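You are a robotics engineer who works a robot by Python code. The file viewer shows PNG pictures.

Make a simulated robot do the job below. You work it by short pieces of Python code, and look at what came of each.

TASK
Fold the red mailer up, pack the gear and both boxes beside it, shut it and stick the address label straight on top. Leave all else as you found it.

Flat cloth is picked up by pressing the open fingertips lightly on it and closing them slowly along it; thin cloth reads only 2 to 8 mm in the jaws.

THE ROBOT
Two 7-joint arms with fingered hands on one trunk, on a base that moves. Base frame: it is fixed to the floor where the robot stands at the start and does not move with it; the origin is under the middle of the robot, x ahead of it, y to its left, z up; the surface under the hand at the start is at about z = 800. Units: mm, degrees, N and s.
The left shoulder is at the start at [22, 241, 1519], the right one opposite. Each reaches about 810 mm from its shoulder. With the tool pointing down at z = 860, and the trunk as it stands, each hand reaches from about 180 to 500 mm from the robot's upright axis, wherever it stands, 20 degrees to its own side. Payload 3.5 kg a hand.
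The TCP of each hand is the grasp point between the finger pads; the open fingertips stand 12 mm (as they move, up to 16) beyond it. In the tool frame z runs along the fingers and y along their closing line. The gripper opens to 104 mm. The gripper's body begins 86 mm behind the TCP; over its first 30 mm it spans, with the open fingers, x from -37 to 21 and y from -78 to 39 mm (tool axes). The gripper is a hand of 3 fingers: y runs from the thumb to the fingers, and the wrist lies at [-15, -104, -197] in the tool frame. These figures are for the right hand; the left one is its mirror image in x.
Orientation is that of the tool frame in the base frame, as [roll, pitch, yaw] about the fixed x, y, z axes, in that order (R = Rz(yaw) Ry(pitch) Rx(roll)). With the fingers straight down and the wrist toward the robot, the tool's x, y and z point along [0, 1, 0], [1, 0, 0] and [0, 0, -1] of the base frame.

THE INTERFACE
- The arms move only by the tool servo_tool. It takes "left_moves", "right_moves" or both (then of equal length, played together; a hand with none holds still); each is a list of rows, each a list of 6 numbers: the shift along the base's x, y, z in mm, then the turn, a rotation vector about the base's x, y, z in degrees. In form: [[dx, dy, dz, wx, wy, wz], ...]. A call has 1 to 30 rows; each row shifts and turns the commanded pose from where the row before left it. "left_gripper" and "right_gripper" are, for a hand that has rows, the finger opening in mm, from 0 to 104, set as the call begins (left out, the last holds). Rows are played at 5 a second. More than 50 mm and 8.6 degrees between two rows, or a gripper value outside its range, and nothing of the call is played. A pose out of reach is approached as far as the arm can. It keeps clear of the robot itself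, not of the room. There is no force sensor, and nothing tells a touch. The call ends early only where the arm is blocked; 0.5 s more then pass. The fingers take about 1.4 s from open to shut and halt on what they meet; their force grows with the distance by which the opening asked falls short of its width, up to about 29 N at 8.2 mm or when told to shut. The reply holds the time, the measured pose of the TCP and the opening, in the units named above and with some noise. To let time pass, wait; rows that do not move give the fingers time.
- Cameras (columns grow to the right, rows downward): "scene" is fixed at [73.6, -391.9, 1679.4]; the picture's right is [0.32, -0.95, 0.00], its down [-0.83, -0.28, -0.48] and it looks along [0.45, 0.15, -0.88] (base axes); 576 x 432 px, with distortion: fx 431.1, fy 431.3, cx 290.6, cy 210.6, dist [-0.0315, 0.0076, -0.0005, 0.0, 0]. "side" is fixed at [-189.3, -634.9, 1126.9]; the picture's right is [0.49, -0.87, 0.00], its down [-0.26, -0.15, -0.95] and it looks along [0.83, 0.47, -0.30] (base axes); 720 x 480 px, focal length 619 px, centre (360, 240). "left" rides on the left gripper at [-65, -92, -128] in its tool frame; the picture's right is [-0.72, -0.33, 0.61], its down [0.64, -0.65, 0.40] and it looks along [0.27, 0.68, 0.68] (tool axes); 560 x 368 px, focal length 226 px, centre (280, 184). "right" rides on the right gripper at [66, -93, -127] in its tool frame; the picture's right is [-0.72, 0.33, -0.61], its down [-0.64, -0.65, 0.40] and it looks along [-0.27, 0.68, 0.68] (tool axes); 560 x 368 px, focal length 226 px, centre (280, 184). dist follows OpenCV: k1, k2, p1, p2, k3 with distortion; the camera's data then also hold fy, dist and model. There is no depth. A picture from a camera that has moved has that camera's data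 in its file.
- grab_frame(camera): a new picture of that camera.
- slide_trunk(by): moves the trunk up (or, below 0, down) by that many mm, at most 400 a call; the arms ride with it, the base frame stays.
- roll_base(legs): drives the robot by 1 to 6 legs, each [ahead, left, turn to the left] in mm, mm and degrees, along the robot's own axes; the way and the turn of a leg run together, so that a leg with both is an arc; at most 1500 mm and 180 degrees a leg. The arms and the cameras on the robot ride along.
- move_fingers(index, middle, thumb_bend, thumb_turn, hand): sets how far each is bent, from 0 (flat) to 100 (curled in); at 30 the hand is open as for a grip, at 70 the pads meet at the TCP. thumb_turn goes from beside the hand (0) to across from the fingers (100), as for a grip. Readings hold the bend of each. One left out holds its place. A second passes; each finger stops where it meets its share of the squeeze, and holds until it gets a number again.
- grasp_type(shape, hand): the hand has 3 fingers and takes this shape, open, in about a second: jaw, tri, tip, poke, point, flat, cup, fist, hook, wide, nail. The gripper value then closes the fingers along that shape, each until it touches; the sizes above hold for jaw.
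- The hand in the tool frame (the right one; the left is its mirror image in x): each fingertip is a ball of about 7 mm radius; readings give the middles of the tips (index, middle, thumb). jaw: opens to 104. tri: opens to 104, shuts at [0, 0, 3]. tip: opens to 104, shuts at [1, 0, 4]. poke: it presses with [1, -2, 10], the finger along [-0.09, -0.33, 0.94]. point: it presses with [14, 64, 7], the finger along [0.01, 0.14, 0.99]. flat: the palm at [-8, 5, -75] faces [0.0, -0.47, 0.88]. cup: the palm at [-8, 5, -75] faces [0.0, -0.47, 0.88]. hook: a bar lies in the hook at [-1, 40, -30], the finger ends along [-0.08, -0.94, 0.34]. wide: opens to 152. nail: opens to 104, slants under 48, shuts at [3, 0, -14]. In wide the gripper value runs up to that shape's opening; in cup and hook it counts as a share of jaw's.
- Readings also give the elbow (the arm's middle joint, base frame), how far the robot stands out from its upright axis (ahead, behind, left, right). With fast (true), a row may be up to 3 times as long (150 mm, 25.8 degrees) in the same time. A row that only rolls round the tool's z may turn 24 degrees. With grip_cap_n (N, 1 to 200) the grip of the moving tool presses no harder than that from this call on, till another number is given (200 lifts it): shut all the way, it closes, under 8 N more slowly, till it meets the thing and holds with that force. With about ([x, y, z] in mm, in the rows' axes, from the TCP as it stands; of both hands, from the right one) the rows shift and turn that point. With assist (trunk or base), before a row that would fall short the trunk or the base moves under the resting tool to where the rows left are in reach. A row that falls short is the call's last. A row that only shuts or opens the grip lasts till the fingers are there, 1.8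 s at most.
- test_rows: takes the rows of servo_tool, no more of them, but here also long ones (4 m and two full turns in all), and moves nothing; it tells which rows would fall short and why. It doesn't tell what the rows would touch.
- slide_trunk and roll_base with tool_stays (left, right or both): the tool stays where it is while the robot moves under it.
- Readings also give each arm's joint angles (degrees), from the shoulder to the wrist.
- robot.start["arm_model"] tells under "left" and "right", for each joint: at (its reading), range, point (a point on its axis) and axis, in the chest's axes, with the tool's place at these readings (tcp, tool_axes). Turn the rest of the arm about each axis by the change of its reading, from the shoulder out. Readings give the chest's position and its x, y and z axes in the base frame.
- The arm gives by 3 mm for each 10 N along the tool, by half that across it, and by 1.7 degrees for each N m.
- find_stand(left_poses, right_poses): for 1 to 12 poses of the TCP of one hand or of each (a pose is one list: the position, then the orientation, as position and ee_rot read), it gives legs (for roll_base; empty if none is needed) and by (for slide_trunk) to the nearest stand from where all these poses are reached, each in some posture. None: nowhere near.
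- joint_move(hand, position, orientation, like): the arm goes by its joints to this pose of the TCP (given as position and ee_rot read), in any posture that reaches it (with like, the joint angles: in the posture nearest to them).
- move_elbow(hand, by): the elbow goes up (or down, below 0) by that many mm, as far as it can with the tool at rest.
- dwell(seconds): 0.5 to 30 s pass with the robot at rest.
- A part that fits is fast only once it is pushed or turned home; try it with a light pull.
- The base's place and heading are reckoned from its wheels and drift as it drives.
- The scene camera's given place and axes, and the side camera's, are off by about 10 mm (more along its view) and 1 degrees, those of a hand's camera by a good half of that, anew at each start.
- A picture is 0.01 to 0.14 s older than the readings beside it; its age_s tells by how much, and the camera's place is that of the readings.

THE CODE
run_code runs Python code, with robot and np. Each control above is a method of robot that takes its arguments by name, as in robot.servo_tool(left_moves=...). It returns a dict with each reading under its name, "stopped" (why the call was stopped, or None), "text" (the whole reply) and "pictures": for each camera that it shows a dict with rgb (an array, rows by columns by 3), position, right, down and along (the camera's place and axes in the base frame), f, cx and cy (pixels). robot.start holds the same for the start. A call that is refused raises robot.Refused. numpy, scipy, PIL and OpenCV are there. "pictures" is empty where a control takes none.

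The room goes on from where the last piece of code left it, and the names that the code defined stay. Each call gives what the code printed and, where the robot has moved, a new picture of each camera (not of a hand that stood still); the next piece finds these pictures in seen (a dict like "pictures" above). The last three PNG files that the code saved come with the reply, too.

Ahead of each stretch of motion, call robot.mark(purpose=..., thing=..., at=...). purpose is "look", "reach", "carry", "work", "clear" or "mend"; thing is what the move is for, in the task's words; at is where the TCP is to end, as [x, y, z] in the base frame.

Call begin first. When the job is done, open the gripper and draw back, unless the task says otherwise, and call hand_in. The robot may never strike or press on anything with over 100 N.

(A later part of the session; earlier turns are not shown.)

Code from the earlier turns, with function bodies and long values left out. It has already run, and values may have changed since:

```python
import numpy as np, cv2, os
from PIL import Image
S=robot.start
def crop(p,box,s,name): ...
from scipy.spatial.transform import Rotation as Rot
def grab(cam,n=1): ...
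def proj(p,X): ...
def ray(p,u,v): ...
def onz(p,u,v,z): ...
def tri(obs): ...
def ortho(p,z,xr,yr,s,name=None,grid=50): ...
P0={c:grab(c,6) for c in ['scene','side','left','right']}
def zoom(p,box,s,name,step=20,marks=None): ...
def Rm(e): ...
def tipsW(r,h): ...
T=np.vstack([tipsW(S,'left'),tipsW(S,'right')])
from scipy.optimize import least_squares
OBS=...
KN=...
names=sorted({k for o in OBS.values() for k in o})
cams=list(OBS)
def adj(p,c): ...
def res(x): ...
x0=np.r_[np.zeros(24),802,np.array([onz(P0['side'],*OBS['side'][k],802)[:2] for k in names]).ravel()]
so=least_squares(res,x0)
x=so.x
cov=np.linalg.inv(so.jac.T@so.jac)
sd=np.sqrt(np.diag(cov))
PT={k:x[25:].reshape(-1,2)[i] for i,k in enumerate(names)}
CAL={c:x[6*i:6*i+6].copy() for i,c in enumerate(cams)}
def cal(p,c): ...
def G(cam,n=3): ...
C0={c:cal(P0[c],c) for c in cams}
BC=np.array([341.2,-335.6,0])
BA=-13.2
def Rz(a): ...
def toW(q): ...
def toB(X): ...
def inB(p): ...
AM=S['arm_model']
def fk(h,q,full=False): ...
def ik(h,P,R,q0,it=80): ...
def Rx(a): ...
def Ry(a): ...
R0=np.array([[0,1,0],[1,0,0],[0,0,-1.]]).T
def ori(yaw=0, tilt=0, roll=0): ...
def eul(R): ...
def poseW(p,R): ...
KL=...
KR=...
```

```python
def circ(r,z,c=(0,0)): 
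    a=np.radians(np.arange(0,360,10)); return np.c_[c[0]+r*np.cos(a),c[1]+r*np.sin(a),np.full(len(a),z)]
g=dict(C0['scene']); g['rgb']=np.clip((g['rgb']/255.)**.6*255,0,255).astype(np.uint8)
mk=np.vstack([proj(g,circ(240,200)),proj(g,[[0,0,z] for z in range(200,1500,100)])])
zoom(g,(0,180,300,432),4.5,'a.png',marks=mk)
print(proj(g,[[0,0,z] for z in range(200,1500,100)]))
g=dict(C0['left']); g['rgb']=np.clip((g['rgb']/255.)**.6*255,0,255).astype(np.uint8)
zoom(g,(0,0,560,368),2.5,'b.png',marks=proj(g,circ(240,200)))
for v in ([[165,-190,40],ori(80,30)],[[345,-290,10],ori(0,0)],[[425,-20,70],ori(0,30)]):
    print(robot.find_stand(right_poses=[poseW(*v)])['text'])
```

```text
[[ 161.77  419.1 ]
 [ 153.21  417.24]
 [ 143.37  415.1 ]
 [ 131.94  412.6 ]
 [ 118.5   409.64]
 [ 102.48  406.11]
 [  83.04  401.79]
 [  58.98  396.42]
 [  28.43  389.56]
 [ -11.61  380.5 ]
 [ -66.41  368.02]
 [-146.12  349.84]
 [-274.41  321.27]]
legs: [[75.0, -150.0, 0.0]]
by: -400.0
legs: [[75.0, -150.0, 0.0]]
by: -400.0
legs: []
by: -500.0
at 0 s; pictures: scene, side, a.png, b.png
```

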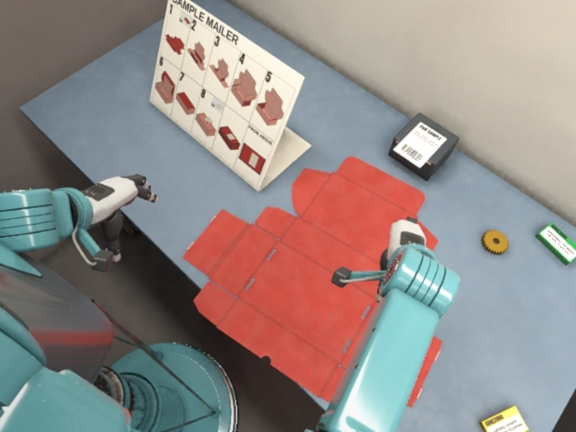

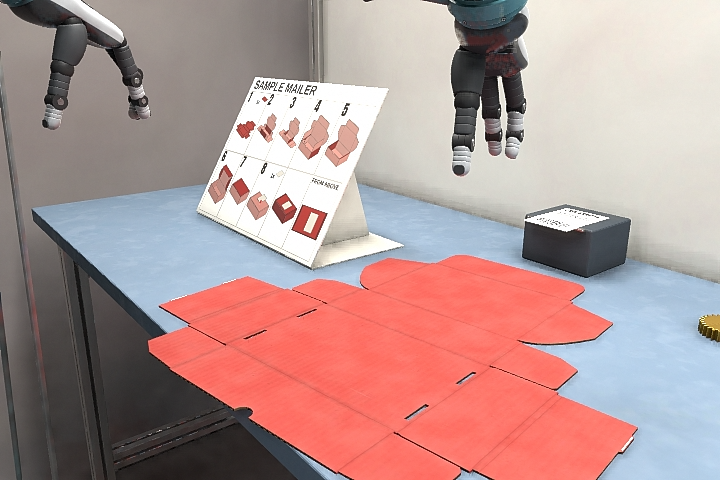

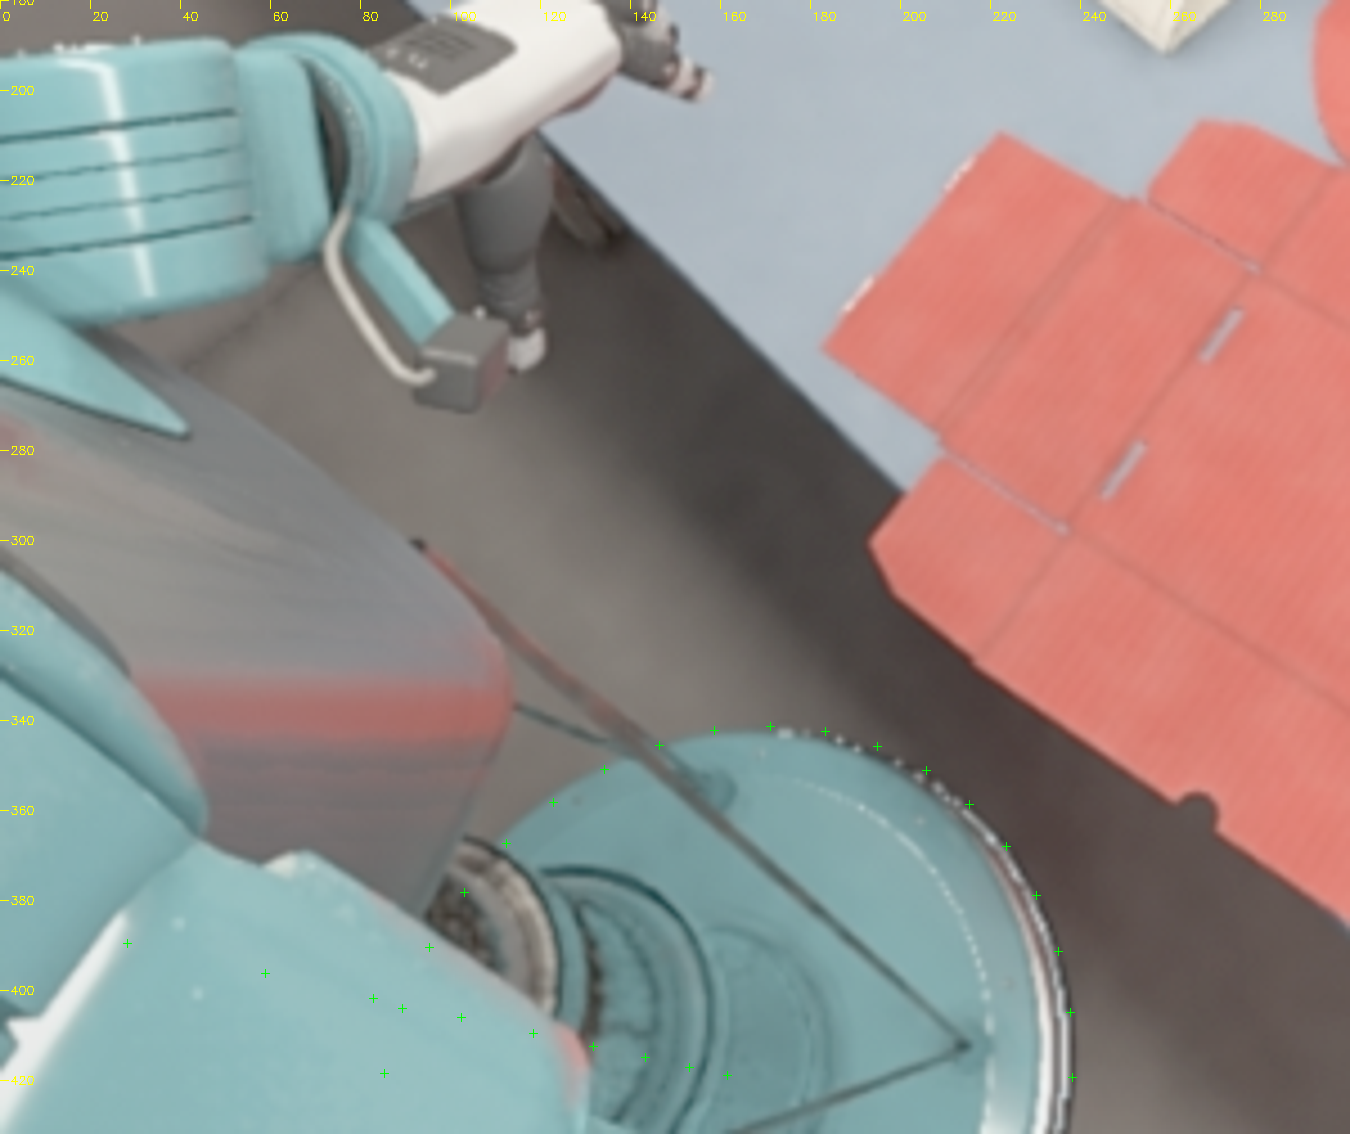

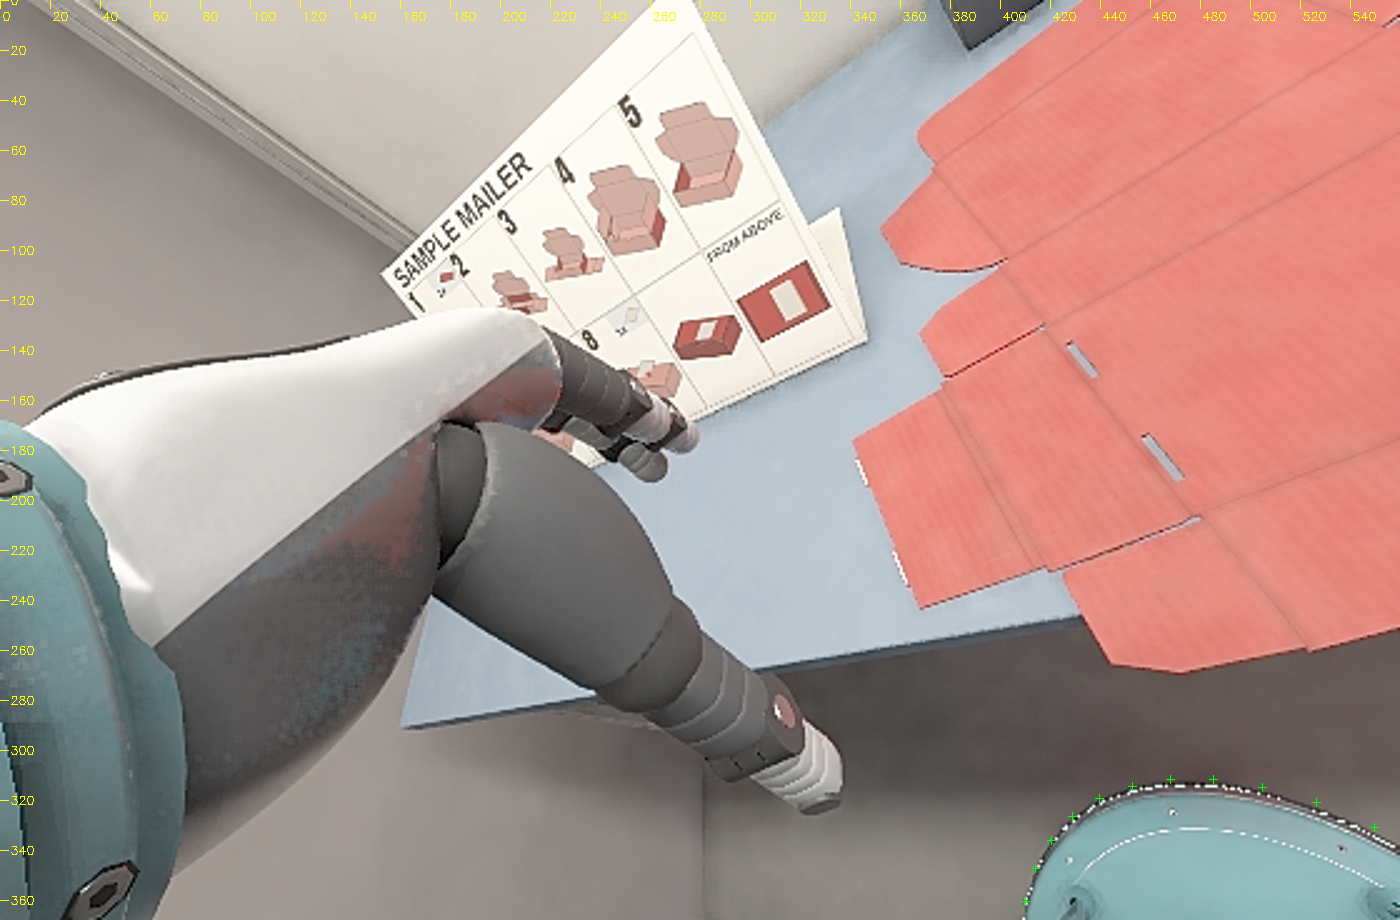

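```python
ST=dict(S)
def upd(r):
    global ST
    ST={**ST,**{k:v for k,v in r.items() if k not in('pictures',)}}
    return r
def leg_to(x,y,hd):
    x0,y0,h0=ST['robot x, y, heading']; th=np.radians(hd-h0)
    d=Rz(-h0)[:2,:2]@np.array([x-x0,y-y0])
    if abs(th)>1e-3:
        V=np.array([[np.sin(th),-(1-np.cos(th))],[1-np.cos(th),np.sin(th)]])/th; d=np.linalg.solve(V,d)
    return [float(d[0]),float(d[1]),float(hd-h0)]
g=toW([-430,0,0]); leg=leg_to(g[0],g[1],BA); print(g,leg)
robot.mark(purpose='reach',thing='red mailer',at=[float(a) for a in toW([10,-50,811])])
r=upd(robot.roll_base(legs=[leg])); print(r['text'])
r=upd(robot.slide_trunk(by=-200,tool_stays='both')); print(r['text'])
```

```text
[ -77.44 -237.41    0.  ] [-47.46767149866301, -249.06656673519012, -13.0]
clock: 3.0
left_position: [189.2, -350.2, 1053.2]
left_ee_rot: [179.9, 0.0, 77.4]
left_opening: 103.4
left_shape: jaw
left_bend: [30.0, 30.0, 30.0, 97.0]
left_fingertips: [[-5.5, 58.3, 2.9], [11.0, 58.6, 4.2], [0.0, -59.5, 1.8]]
left_joint angles: [15.9, 6.1, -75.6, 102.4, -19.1, -90.9, 74.5]
left_elbow: [87.6, -31.7, 1228.7]
right_position: [186.1, -776.4, 1031.6]
right_ee_rot: [180.0, -0.1, 77.2]
right_opening: 103.8
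right_shape: jaw
right_bend: [30.0, 30.0, 30.0, 97.0]
right_fingertips: [[5.7, 57.5, 3.2], [-11.1, 59.1, 3.9], [-0.4, -59.4, 2.4]]
right_joint angles: [-12.0, 33.5, 12.5, 91.7, 42.3, -49.8, -12.4]
right_elbow: [-170.4, -650.1, 1269.5]
trunk travel left (down, up): [-613.0, 141.0]
robot x, y, heading: [-73.3, -245.2, -12.6]
stands out: [446.0, 240.0, 305.0, 517.0]
chest position: [-73.5, -250.0, 1517.9]
chest axes: [[0.9755, -0.2201, -0.0041], [0.2201, 0.9755, 0.0007], [0.0039, -0.0016, 1.0]]
clock: 3.8
left_position: [189.6, -349.9, 1053.5]
left_ee_rot: [180.0, 0.0, 77.2]
left_opening: 103.4
left_shape: jaw
left_bend: [30.0, 30.0, 30.0, 97.0]
left_fingertips: [[-5.5, 58.3, 2.9], [11.0, 58.6, 4.2], [0.0, -59.5, 1.8]]
left_joint angles: [16.2, 6.0, -75.3, 104.2, -18.9, -92.6, 73.6]
left_elbow: [85.7, -33.9, 1221.6]
left hand out of reach, approached as far as the arm can: row 1
right_position: [186.3, -776.3, 1032.1]
right_ee_rot: [180.0, 0.0, 77.3]
right_opening: 103.8
right_shape: jaw
right_bend: [30.0, 30.0, 30.0, 97.0]
right_fingertips: [[5.7, 57.5, 3.2], [-11.1, 59.1, 3.9], [-0.4, -59.4, 2.4]]
right_joint angles: [-12.5, 34.0, 13.3, 93.7, 42.2, -51.3, -11.3]
right_elbow: [-170.5, -654.5, 1264.0]
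trunk travel left (down, up): [-601.0, 153.0]
robot x, y, heading: [-73.4, -245.5, -12.6]
stands out: [446.0, 240.0, 306.0, 516.0]
chest position: [-72.5, -247.8, 1508.8]
chest axes: [[0.9754, -0.2202, -0.0052], [0.2202, 0.9755, 0.0], [0.0051, -0.0012, 1.0]]
at 4 s; pictures: scene, right, left, side
```

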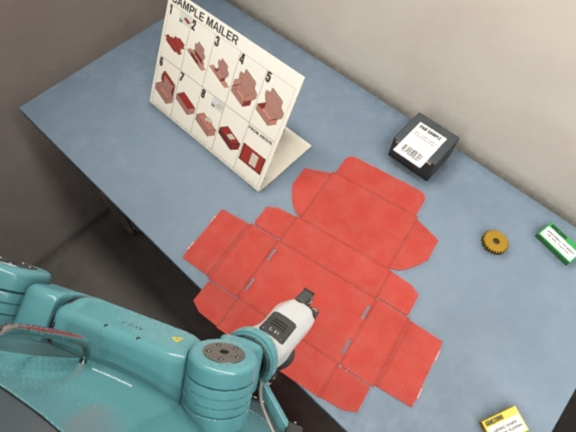

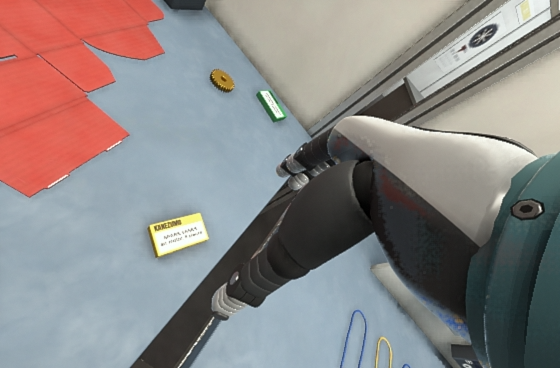

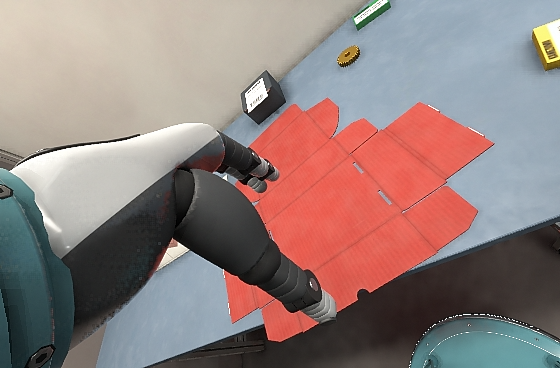

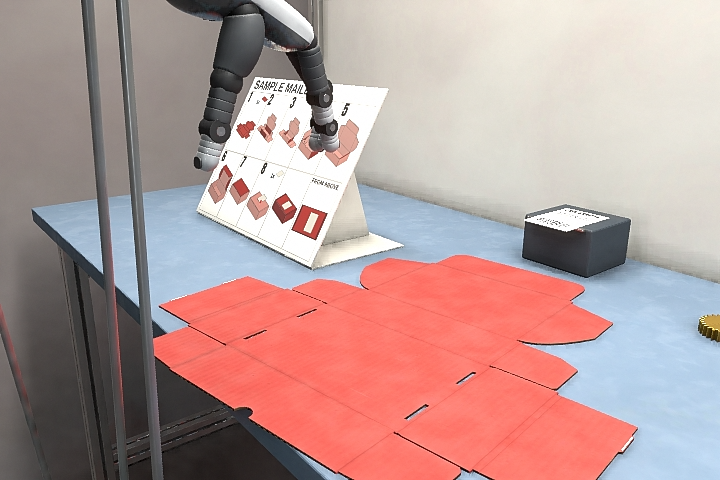

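```python
def mir(P): return [(a,-b) for a,b in P]
PAN={'base':(None,None,None,[(-80,-126.5),(80,-126.5),(80,126.5),(-80,126.5)]),
'F':('base',(-80,0),(0,1,0),[(-80,-123.5),(-155,-123.5),(-155,-10),(-145,0),(-155,10),(-155,123.5),(-80,123.5)]),
'B':('base',(80,0),(0,-1,0),[(80,-123.5),(155,-123.5),(155,123.5),(80,123.5)]),
'lid':('B',(155,0),(0,-1,0),[(155,-115.5),(309.5,-115.5),(309.5,115.5),(155,115.5)]),
'tuck':('lid',(309.5,0),(0,-1,0),[(309.5,-111),(361,-111),(374,-106),(379,-93),(379,93),(374,106),(361,111),(309.5,111)])}
for s,n in((1,'L'),(-1,'R')):
    f=(lambda P:P) if s==1 else mir; ax=(s,0,0)
    PAN['eF'+n]=('F',(0,123*s),ax,f([(-83,123),(-83,195),(-87,198.5),(-136.5,198.5),(-149.5,173),(-152.5,123)]))
    PAN['eB'+n]=('B',(0,123*s),ax,f([(83,123),(83,195),(87,198.5),(136.5,198.5),(149.5,173),(152.5,123)]))
    PAN['d'+n]=('lid',(0,115.5*s),ax,f([(156.5,115.5),(158.5,127),(166,141),(177,153),(197,168),(221,181),(280,181),(302,115.5)]))
    PAN['o'+n]=('base',(0,126.5*s),ax,f([(-81,126.5),(-81,203),(81,203),(81,126.5)]))
    PAN['s'+n]=('o'+n,(0,203*s),ax,f([(-77,203),(-77,209),(77,209),(77,203)]))
    PAN['i'+n]=('s'+n,(0,209*s),ax,f([(-77,209),(-73.5,281.5),(-56,281.5),(-56,285),(-28,285),(-28,281.5),(28,281.5),(28,285),(56,285),(56,281.5),(73.5,281.5),(77,209)]))
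ANG={}
def panT(n,A):
    par,h,ax,_=PAN[n]
    if par is None:
        R=Rz(A.get('yaw',0))@Ry(A.get('pitch',0))@Rx(A.get('roll',0)); return R,np.array([A.get('du',0),A.get('dv',0),A.get('dw',0)],float)
    R,t=panT(par,A); h=np.array([*h,0.]); Ri=Rot.from_rotvec(np.array(ax)*np.radians(A.get(n,0))).as_matrix()
    return R@Ri,R@(h-Ri@h)+t
def pp(n,pts,A=None):
    A=ANG if A is None else A
    R,t=panT(n,A); P=np.atleast_2d(np.array(pts,float))
    if P.shape[1]==2: P=np.c_[P,np.zeros(len(P))]
    return P@R.T+t
W0=np.array([0,0,801.])
def b2w(P): return toW(np.array(P,float)+W0)
def w2b(X): return toB(X)-W0
# odometry correction: true = ODO rotation about the blank centre + shift
ODO=np.zeros(3)
def r2t(X,o=None):
    o=ODO if o is None else o
    return (np.array(X,float)-BC)@Rz(o[2]).T+BC+[o[0],o[1],0]
def t2r(X): return (np.array(X,float)-BC-[ODO[0],ODO[1],0])@Rz(ODO[2])+BC
def cal(p,c,o=None):
    o=ODO if o is None else o
    q=adj(p,CAL[c])
    if c in('left','right'):
        q['position']=r2t(q['position'],o)
        for k in('right','down','along'): q[k]=Rz(o[2])@q[k]
    return q
def tipsB(h,r=None): return w2b(r2t(tipsW(ST if r is None else r,h)))
def tcpB(h,r=None):
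    r=ST if r is None else r
    return w2b(r2t(r[h+'_position'])),Rz(ODO[2]-BA)@Rm(r[h+'_ee_rot'])
def over(p,box=None,s=2,name=None,A=None,only=None,pts=None,model=True,gam=1):
    if box is None: box=(0,0,p['rgb'].shape[1],p['rgb'].shape[0])
    rgb=p['rgb'] if gam==1 else np.clip((p['rgb']/255.)**gam*255,0,255).astype(np.uint8)
    im=zoom(rgb,box,s,None,step=20 if s>2.4 else 40)
    def px(X): return ((proj(p,X)-box[:2])*s*16).astype(np.int32)
    if model:
      for n in (only or PAN):
        X=b2w(pp(n,PAN[n][3],A))
        if ((X-p['position'])@p['along']).min()>15: cv2.polylines(im,[px(X)],True,(0,255,255),1,cv2.LINE_AA,4)
    for X in list(tipsB('left'))+list(tipsB('right'))+([] if pts is None else list(pts)):
        X=b2w(X); d=(X-p['position'])@p['along']
        if d>20: cv2.circle(im,tuple(int(a) for a in px(X)[0]),int((7 if pts is None else 2)*p['f']/d*s*16),(0,255,0),1,cv2.LINE_AA,4)
    if name: Image.fromarray(im).save(name)
    return im
RAW1={c:grab(c,5) for c in cams}; ST1=dict(ST)
over(cal(RAW1['left'],'left'),(200,0,560,368),3.5,'a.png')
over(cal(RAW1['right'],'right'),(0,0,340,330),3.5,'b.png')
a=over(cal(RAW1['side'],'side'),(170,0,370,190),4.5); b=over(cal(RAW1['scene'],'scene'),(220,242,420,432),4.5)
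Image.fromarray(np.hstack([a,b])).save('c.png')
```

```text
at 4 s; pictures: a.png, b.png, c.png
```

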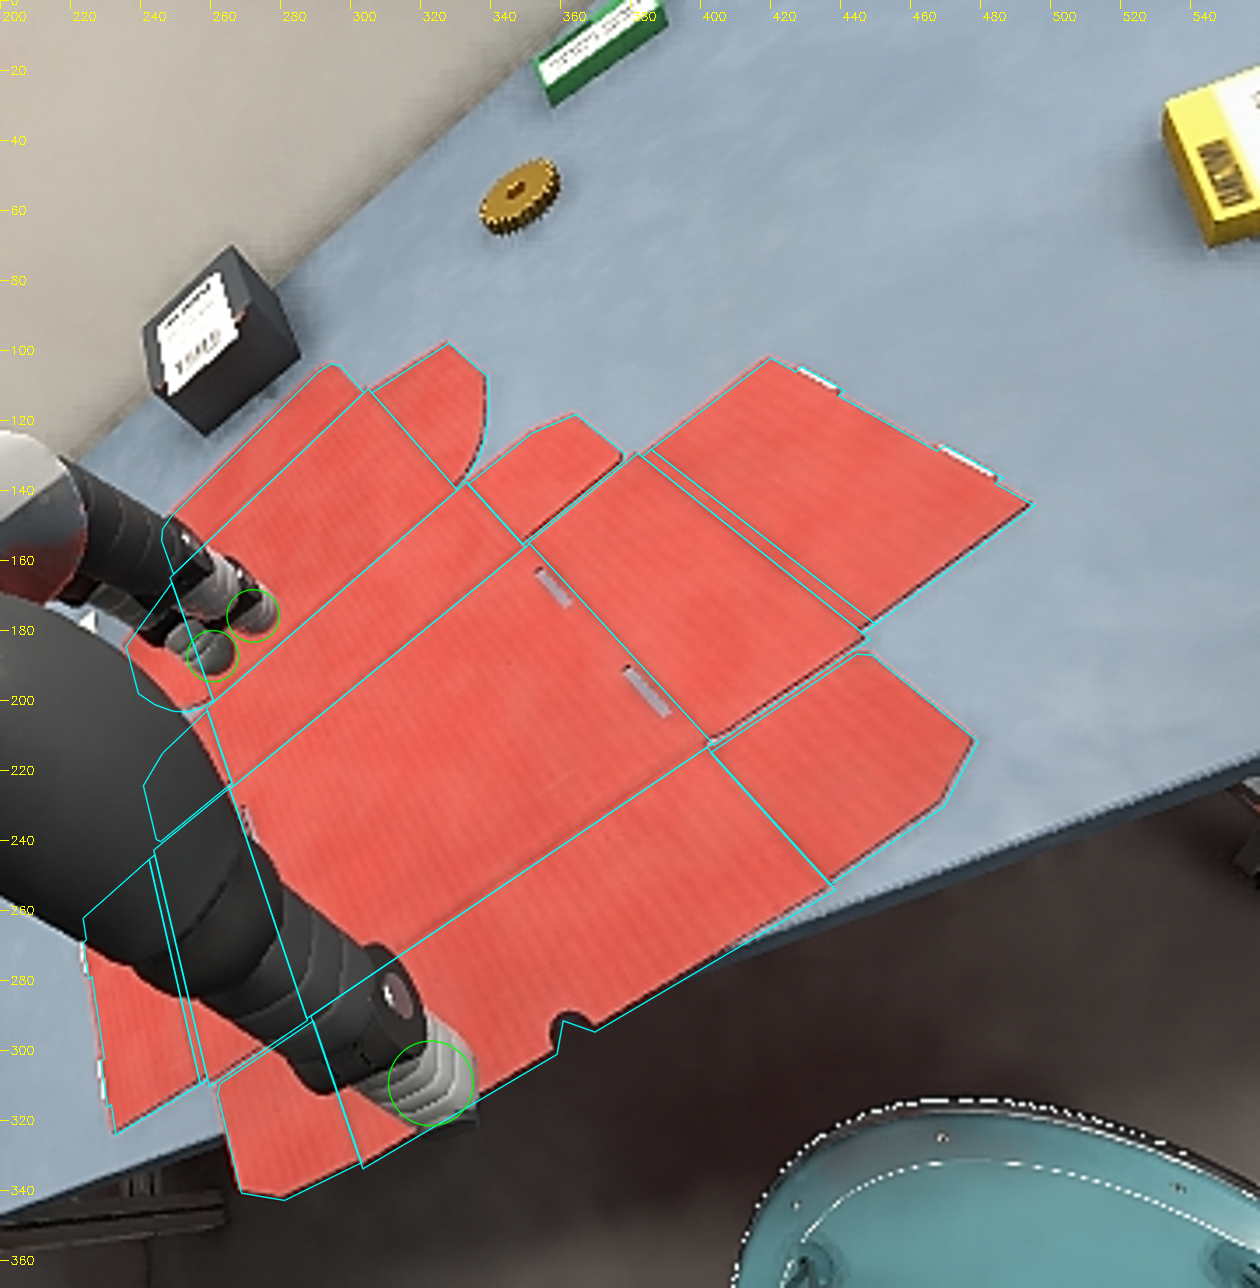

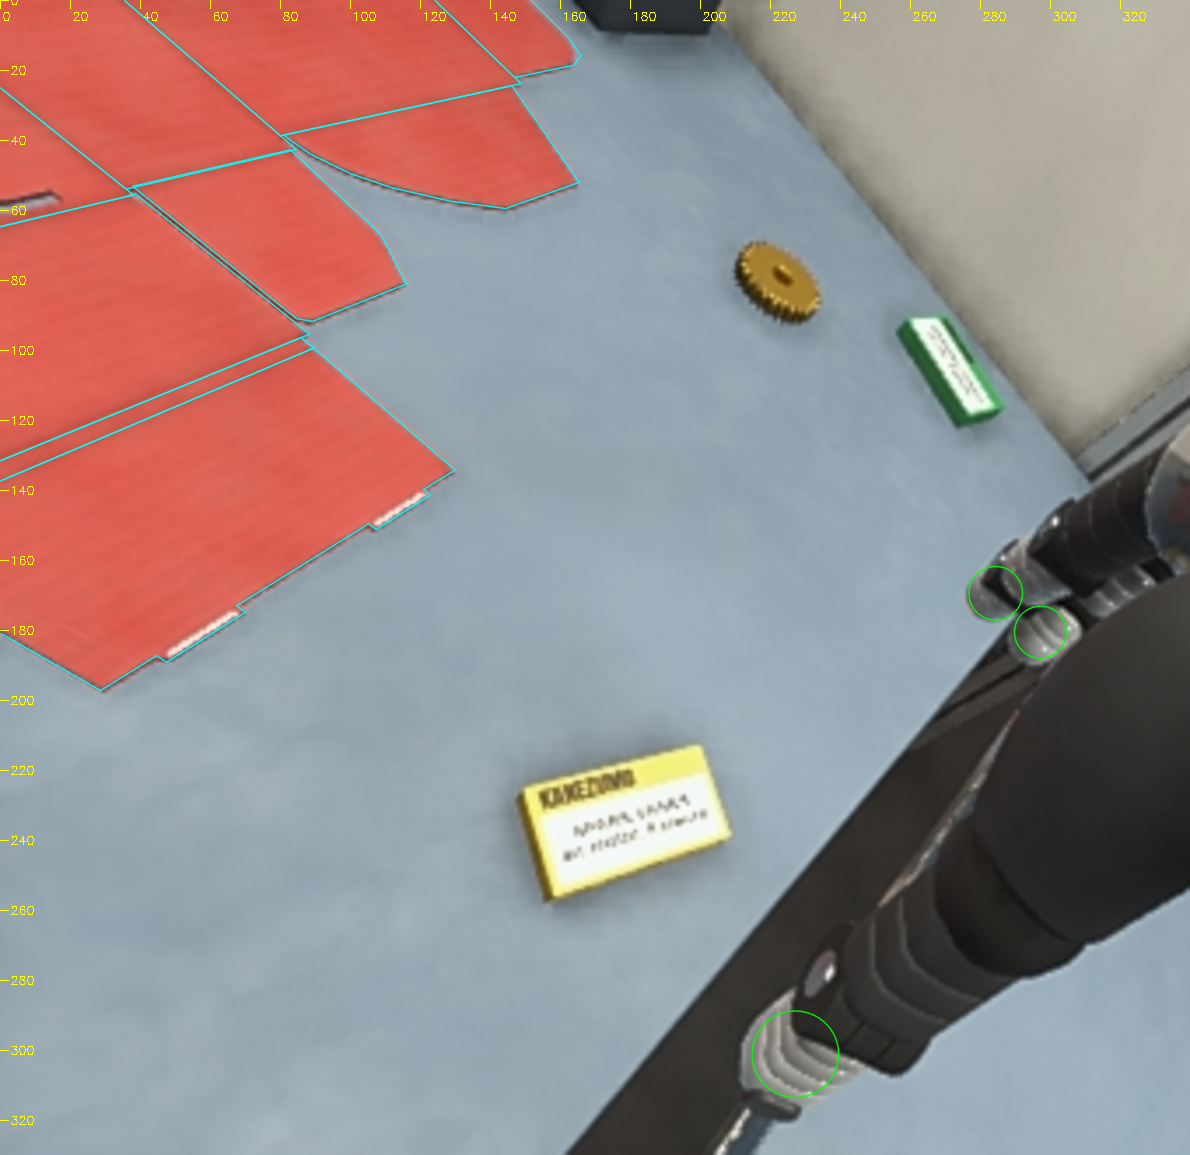

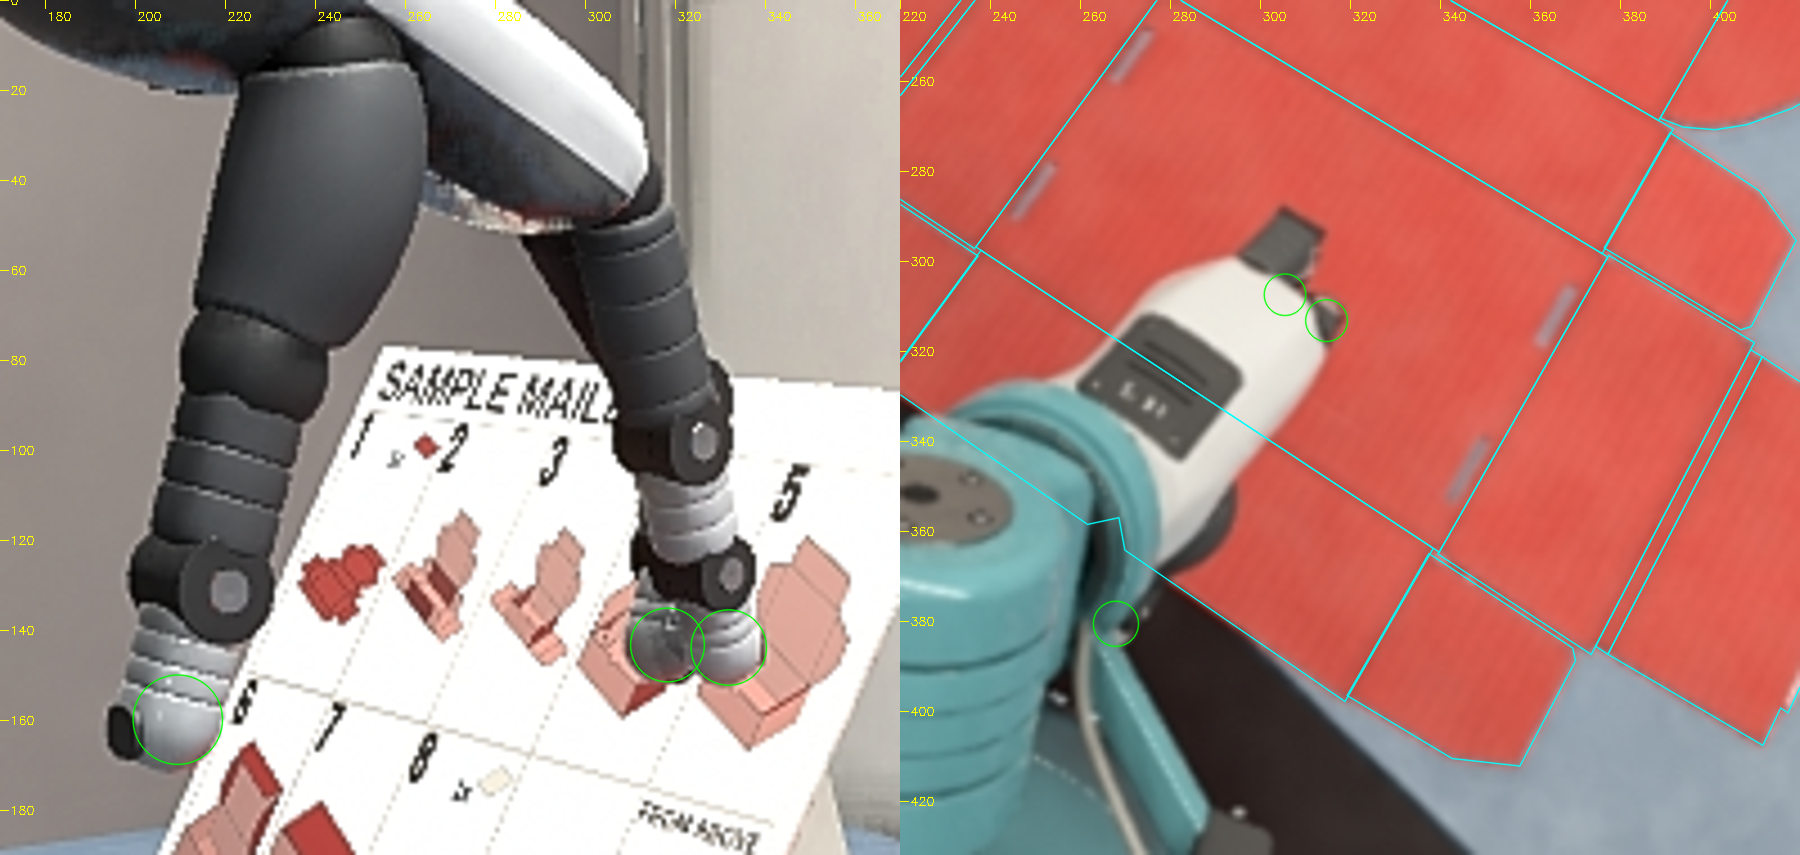

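```python
from scipy.spatial.transform import Slerp, RotationSpline
from scipy.interpolate import CubicSpline, PchipInterpolator
CMD={h:tcpB(h) for h in('left','right')}
def sync(*hs):
    for h in hs or('left','right'): CMD[h]=tcpB(h)
def rang(A,B): return np.degrees(np.linalg.norm(Rot.from_matrix(B@A.T).as_rotvec()))
def path(h,way,v=35,w=7,n=None,ease=True,start=None):
    W=[CMD[h] if start is None else start]+[(np.array(p,float),R) for p,R in way]
    d=[max(np.linalg.norm(b[0]-a[0])/v,rang(a[1],b[1])/w,1e-3) for a,b in zip(W,W[1:])]
    t=np.r_[0,np.cumsum(d)]
    Pi=PchipInterpolator(t,np.array([a[0] for a in W])); sl=Slerp(t,Rot.from_matrix([a[1] for a in W]))
    if n is None: n=int(np.ceil(t[-1]*(1.15 if ease else 1)+(.5 if ease else 0)))
    s=np.arange(1,n+1)/n
    if ease: s=.65*s+.35*(1-np.cos(np.pi*s))/2
    s=np.clip(s*t[-1],0,t[-1])
    return [(Pi(x),sl(x).as_matrix()) for x in s]
def rows(h,poses):
    M=Rz(BA-ODO[2]); out=[]; p0,r0=CMD[h]
    for p,R in poses:
        out.append([float(a) for a in np.r_[M@(np.array(p)-p0),np.degrees(M@Rot.from_matrix(R@r0.T).as_rotvec())]]); p0,r0=np.array(p),R
    return out
def pad(L,R):
    if L and R:
        n=max(len(L),len(R)); L=L+[L[-1]]*(n-len(L)); R=R+[R[-1]]*(n-len(R))
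    return L,R
def test(L=None,R=None):
    L,R=pad(L,R); kw={}
    if L: kw['left_moves']=rows('left',L)
    if R: kw['right_moves']=rows('right',R)
    t=robot.test_rows(**kw)['text']; print(t); return t
def yto(R):
    e=Rot.from_matrix(R@R0.T).as_euler('ZYX',degrees=True); return np.array([e[0],-e[1],e[2]])
def show(hs=('left','right')):
    for h in hs:
        p,R=tcpB(h); print(h,'tcp',p,'ytr',yto(R),'err',p-CMD[h][0],round(rang(R,CMD[h][1]),2),'open',ST[h+'_opening'],'q',ST[h+'_joint angles'])
        print('   tips',tipsB(h).round(1).tolist(),'tool',ST[h+'_fingertips'],ST[h+'_bend'])
    print('chest',w2b(ST['chest position']),'pitch',round(np.degrees(np.arcsin(ST['chest axes'][2][0])),1),'t',ST['clock'])
def extra(r):
    for l in r['text'].split('\n'):
        if l.split(':')[0] not in r or l.startswith('stopped'): print('  !!',l)
def go(L=None,R=None,lg=None,rg=None,quiet=False,**kw):
    L,R=pad(L,R)
    if L: kw['left_moves']=rows('left',L)
    if R: kw['right_moves']=rows('right',R)
    if lg is not None: kw['left_gripper']=lg
    if rg is not None: kw['right_gripper']=rg
    r=upd(robot.servo_tool(**kw))
    if L: CMD['left']=(np.array(L[-1][0],float),L[-1][1])
    if R: CMD['right']=(np.array(R[-1][0],float),R[-1][1])
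    if r['stopped']: print('STOPPED',r['stopped'])
    extra(r)
    if not quiet: show([h for h,x in(('left',L),('right',R)) if x])
    return r
def mark(purpose,thing,p): robot.mark(purpose=purpose,thing=thing,at=[round(float(a),1) for a in t2r(b2w(p))])
def at(tip,X,R): return (np.array(X,float)-R@np.array(tip,float),R)
show()
# table edge
for uv in[(200,347),(260,329),(420,271.5),(560,215)]: print(w2b(onz(cal(RAW1['left'],'left'),*uv,800)))
TH=[0,-33,5]
for yaw,tilt in[(-30,45),(-45,45),(-30,30)]:
    RL=ori(yaw,tilt); print(yaw,tilt)
    test(L=path('left',[at(TH,[-175,110,170],RL)]),R=path('right',[([10,-60,240],ori(60,0))]))
    test(L=path('left',[at(TH,[-175,110,120],RL),at(TH,[-141,95,-20],RL)]))
```

```text
left tcp [-144.33  -48.54  252.5 ] ytr [ 0.4  0.  -0. ] err [0. 0. 0.] 0.0 open 103.4 q [16.2, 6.0, -75.3, 104.2, -18.9, -92.6, 73.6]
   tips [[-86.0, -53.6, 249.6], [-85.8, -37.1, 248.3], [-203.8, -49.0, 250.7]] tool [[-5.5, 58.3, 2.9], [11.0, 58.6, 4.2], [0.0, -59.5, 1.8]] [30.0, 30.0, 30.0, 97.0]
right tcp [ -50.17 -464.43  231.1 ] ytr [ 0.5  0.  -0. ] err [0. 0. 0.] 0.0 open 103.8 q [-12.5, 34.0, 13.3, 93.7, 42.2, -51.3, -11.3]
   tips [[7.3, -458.2, 227.9], [9.0, -475.0, 227.2], [-109.6, -465.3, 228.7]] tool [[5.7, 57.5, 3.2], [-11.1, 59.1, 3.9], [-0.4, -59.4, 2.4]] [30.0, 30.0, 30.0, 97.0]
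chest [-422.82   -8.99  707.8 ] pitch 0.3 t 3.8
[-73.53 395.07  -1.  ]
[-110.73  213.56   -1.  ]
[-161.44  -89.37   -1.  ]
[-182.4  -250.08   -1.  ]
-30 45
left hand would fall short: row 2, 3, 4, 5, 6, 7, 8, 9, 10 (row 2: the arm would meet the robot's body; short by 14.0 mm and 5.0 degrees; another posture of the arm reaches the last pose; with assist the robot looks for a place from which the rows are in reach)
left fingertips at the last pose, as now bent (base frame): [[238.0, -235.0, 1036.0], [251.0, -224.0, 1036.0], [181.0, -174.0, 954.0]]
right fingertips at the last pose, as now bent (base frame): [[372.0, -350.0, 1037.0], [385.0, -361.0, 1036.0], [296.0, -439.0, 1038.0]]
left hand would fall short: row 1, 2, 3, 4, 5, 6 (row 1: the arm would meet the robot's body; short by 9.0 mm and 2.0 degrees; the last pose is in reach with the trunk moved by -150.0 mm; with assist the robot looks for a place from which the rows are in reach)
left fingertips at the last pose, as now bent (base frame): [[268.0, -258.0, 846.0], [280.0, -246.0, 846.0], [211.0, -196.0, 764.0]]
-45 45
left hand would fall short: row 2, 3, 4, 5, 6, 7, 8, 9, 10, 11 (row 2: the arm would meet the robot's body; short by 12.0 mm and 5.0 degrees; another posture of the arm reaches the last pose; with assist the robot looks for a place from which the rows are in reach)
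left fingertips at the last pose, as now bent (base frame): [[224.0, -245.0, 1036.0], [239.0, -237.0, 1036.0], [185.0, -171.0, 954.0]]
right fingertips at the last pose, as now bent (base frame): [[372.0, -350.0, 1037.0], [385.0, -361.0, 1036.0], [296.0, -439.0, 1038.0]]
left hand would fall short: row 1, 2, 3, 4, 5, 6 (row 1: the arm would meet the robot's body; short by 8.0 mm and 2.0 degrees; the last pose is in reach with the trunk moved by -150.0 mm; with assist the robot looks for a place from which the rows are in reach)
left fingertips at the last pose, as now bent (base frame): [[254.0, -267.0, 846.0], [269.0, -259.0, 846.0], [215.0, -193.0, 764.0]]
-30 30
every row is in reach
left fingertips at the last pose, as now bent (base frame): [[249.0, -245.0, 1018.0], [262.0, -234.0, 1017.0], [179.0, -171.0, 960.0]]
right fingertips at the last pose, as now bent (base frame): [[372.0, -350.0, 1037.0], [385.0, -361.0, 1036.0], [296.0, -439.0, 1038.0]]
left hand would fall short: row 13 (row 13: joint 7 at its end (1 is at the shoulder); short by 20.0 mm and 0.0 degrees; the last pose is in reach with the trunk moved by -100.0 mm; with assist the robot looks for a place from which the rows are in reach)
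left fingertips at the last pose, as now bent (base frame): [[279.0, -268.0, 828.0], [291.0, -256.0, 828.0], [208.0, -194.0, 770.0]]
at 4 s; pictures: scene, side
```

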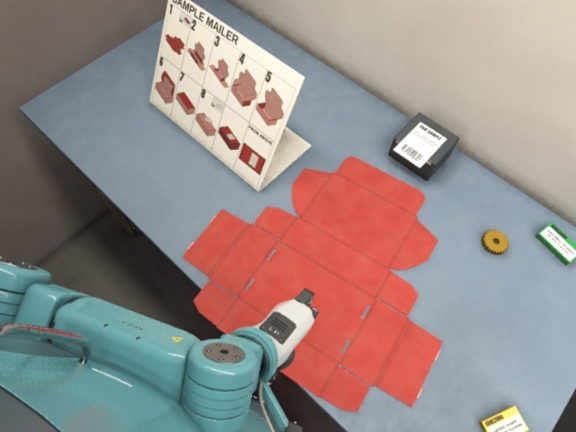

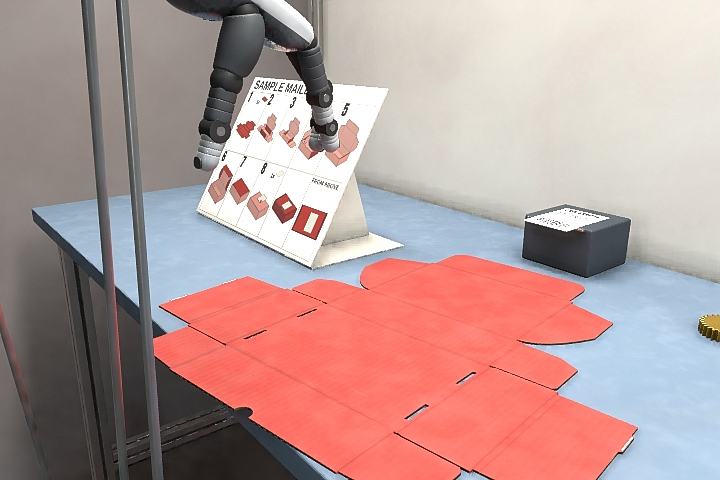

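```python
TH=[0,-8,3]
RL=ori(-30,28); RR=ori(60,0)
pl=at(TH,[-172,112,190],RL)
Lp=path('left',[pl],n=11); Rp=path('right',[([5,-70,225],RR)],n=11)
t=test(L=Lp,R=Rp)
if 'every row' in t:
    mark('reach','red mailer',at(TH,[-141,95,-20],RL)[0])
    go(Lp,Rp,rg=70)
    r=upd(robot.slide_trunk(by=-150)); extra(r); show()
```

```text
left hand would fall short: row 2, 3, 4, 5, 6, 7, 8, 9, 10, 11 (row 2: the arm would meet the robot's body; short by 9.0 mm and 2.0 degrees; another posture of the arm reaches the last pose; with assist the robot looks for a place from which the rows are in reach)
left fingertips at the last pose, as now bent (base frame): [[238.0, -231.0, 1022.0], [251.0, -219.0, 1021.0], [166.0, -155.0, 968.0]]
right fingertips at the last pose, as now bent (base frame): [[365.0, -359.0, 1022.0], [378.0, -369.0, 1021.0], [289.0, -448.0, 1023.0]]
at 4 s; pictures: scene, side
```

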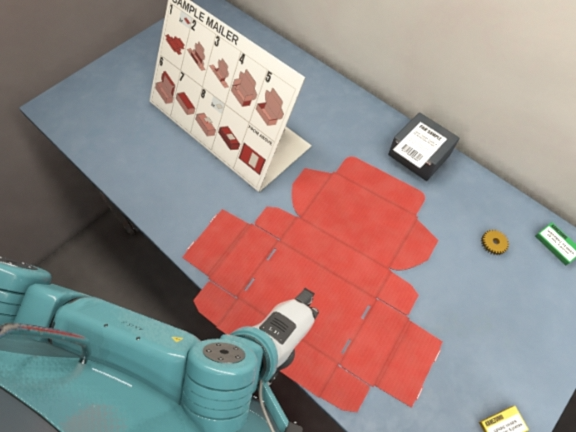

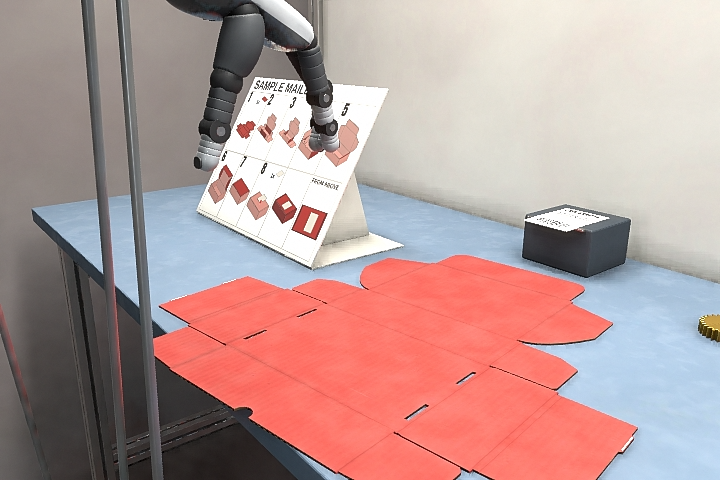

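```python
def T1(L=None,R=None):
    L,R=pad(L,R); kw={}
    if L: kw['left_moves']=rows('left',L)
    if R: kw['right_moves']=rows('right',R)
    t=robot.test_rows(**kw)['text']; return ' | '.join(l for l in t.split('\n') if 'fingertips' not in l)[:260]
for yaw in(-30,-45,-55):
  for tilt in (28,20):
    RL=ori(yaw,tilt)
    via=([-115,50,225],ori(yaw*.4,4))
    print(yaw,tilt,T1(L=path('left',[via,at(TH,[-168,112,170],RL)])))
    print('     ',T1(L=path('left',[via,at(TH,[-168,112,150],RL),at(TH,[-168,100,0],RL)])))
```

```text
-30 28 every row is in reach
      every row is in reach
-30 20 every row is in reach
      every row is in reach
-45 28 every row is in reach
      left hand would fall short: row 15 (row 15: joint 7 at its end (1 is at the shoulder); short by 13.0 mm and 0.0 degrees; the last pose is in reach with the trunk moved by -50.0 mm; with assist the robot looks for a place from which the rows are in reach)
-45 20 every row is in reach
      every row is in reach
-55 28 every row is in reach
      left hand would fall short: row 16 (row 16: the arm is stretched; short by 9.0 mm and 0.0 degrees; the last pose is in reach with the trunk moved by -100.0 mm; with assist the robot looks for a place from which the rows are in reach)
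-55 20 every row is in reach
      every row is in reach
at 4 s; pictures: scene, side
```

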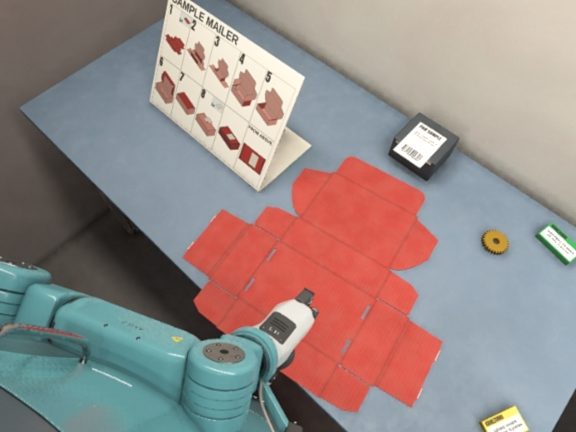

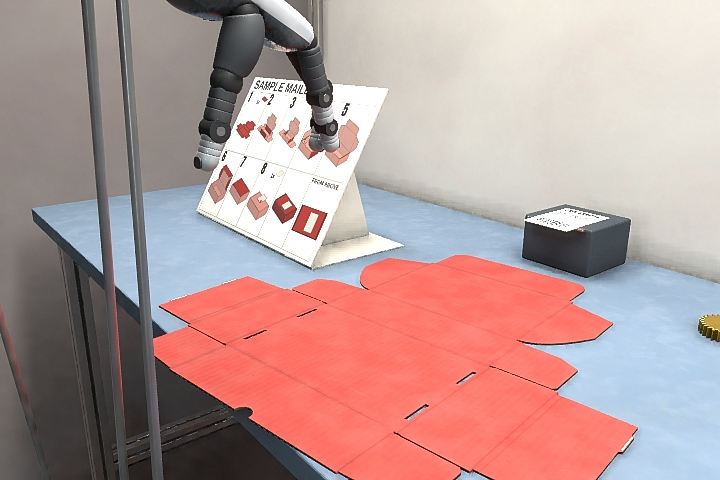

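```python
RL=ori(-30,26)
Lp=path('left',[([-115,50,230],ori(-12,4)),at(TH,[-168,108,195],RL)],n=12); Rp=path('right',[([5,-70,225],RR)],n=12)
t=T1(L=Lp,R=Rp); print(t)
if 'every row' in t:
    mark('reach','red mailer',at(TH,[-141,95,-20],RL)[0])
    go(Lp,Rp,rg=70)
    r=upd(robot.slide_trunk(by=-150)); extra(r); sync()
    r=upd(robot.move_fingers(index=12,middle=12,thumb_bend=70,hand='left')); extra(r); show()
    over(G('side'),(60,120,460,480),3,'a.png')
```

```text
every row is in reach
left tcp [-163.23  105.62  201.3 ] ytr [-29.95  26.2    0.11] err [-0.32  0.55  0.1 ] 0.24 open 103.8 q [1.7, 46.7, -73.9, 108.6, -64.4, -37.4, 98.1]
   tips [[-119.5, 74.1, 224.4], [-110.6, 88.0, 223.4], [-208.8, 131.9, 173.4]] tool [[-5.5, 58.3, 2.9], [11.0, 58.6, 4.2], [0.0, -59.5, 1.8]] [30.0, 30.0, 30.0, 97.0]
right tcp [  5.93 -70.82 222.7 ] ytr [59.9 -0.3  0. ] err [ 0.93 -0.82 -2.3 ] 0.32 open 70.3 q [19.3, 12.3, -31.9, 83.1, 39.9, -61.9, -34.7]
   tips [[21.9, -31.7, 217.9], [36.1, -39.7, 219.0], [-15.2, -108.7, 219.5]] tool [[5.8, 41.9, 4.6], [-10.5, 42.1, 3.5], [-0.7, -43.4, 3.4]] [43.0, 43.0, 43.0, 99.0]
chest [-424.38   -9.77  705.5 ] pitch 0.3 t 6.6
left tcp [-164.71  105.78   50.4 ] ytr [-29.95  26.1    0.11] err [-1.53 -0.05 -1.6 ] 0.1 open 74.8 q [-25.6, 31.9, -35.3, 109.6, -54.5, -13.2, 66.5]
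   tips [[-110.4, 64.4, 93.6], [-92.1, 77.0, 94.2], [-173.3, 103.8, 43.8]] tool [[-8.7, 79.8, -9.0], [11.3, 88.7, -5.3], [-6.0, -8.7, 3.1]] [14.0, 12.0, 69.0, 97.0]
right tcp [  4.98 -70.73  73.3 ] ytr [59.8 -0.2 -0.1] err [-0.31  0.03 -1.6 ] 0.24 open 70.3 q [22.0, 17.7, -38.9, 87.0, 42.1, -58.7, -27.9]
   tips [[21.0, -31.6, 68.5], [35.2, -39.6, 69.7], [-16.2, -108.6, 70.1]] tool [[5.8, 41.9, 4.6], [-10.5, 42.1, 3.5], [-0.7, -43.4, 3.4]] [43.0, 43.0, 43.0, 99.0]
chest [-412.48   -8.41  554.9 ] pitch 2.2 t 10.1
at 10 s; pictures: scene, right, left, side, a.png
```

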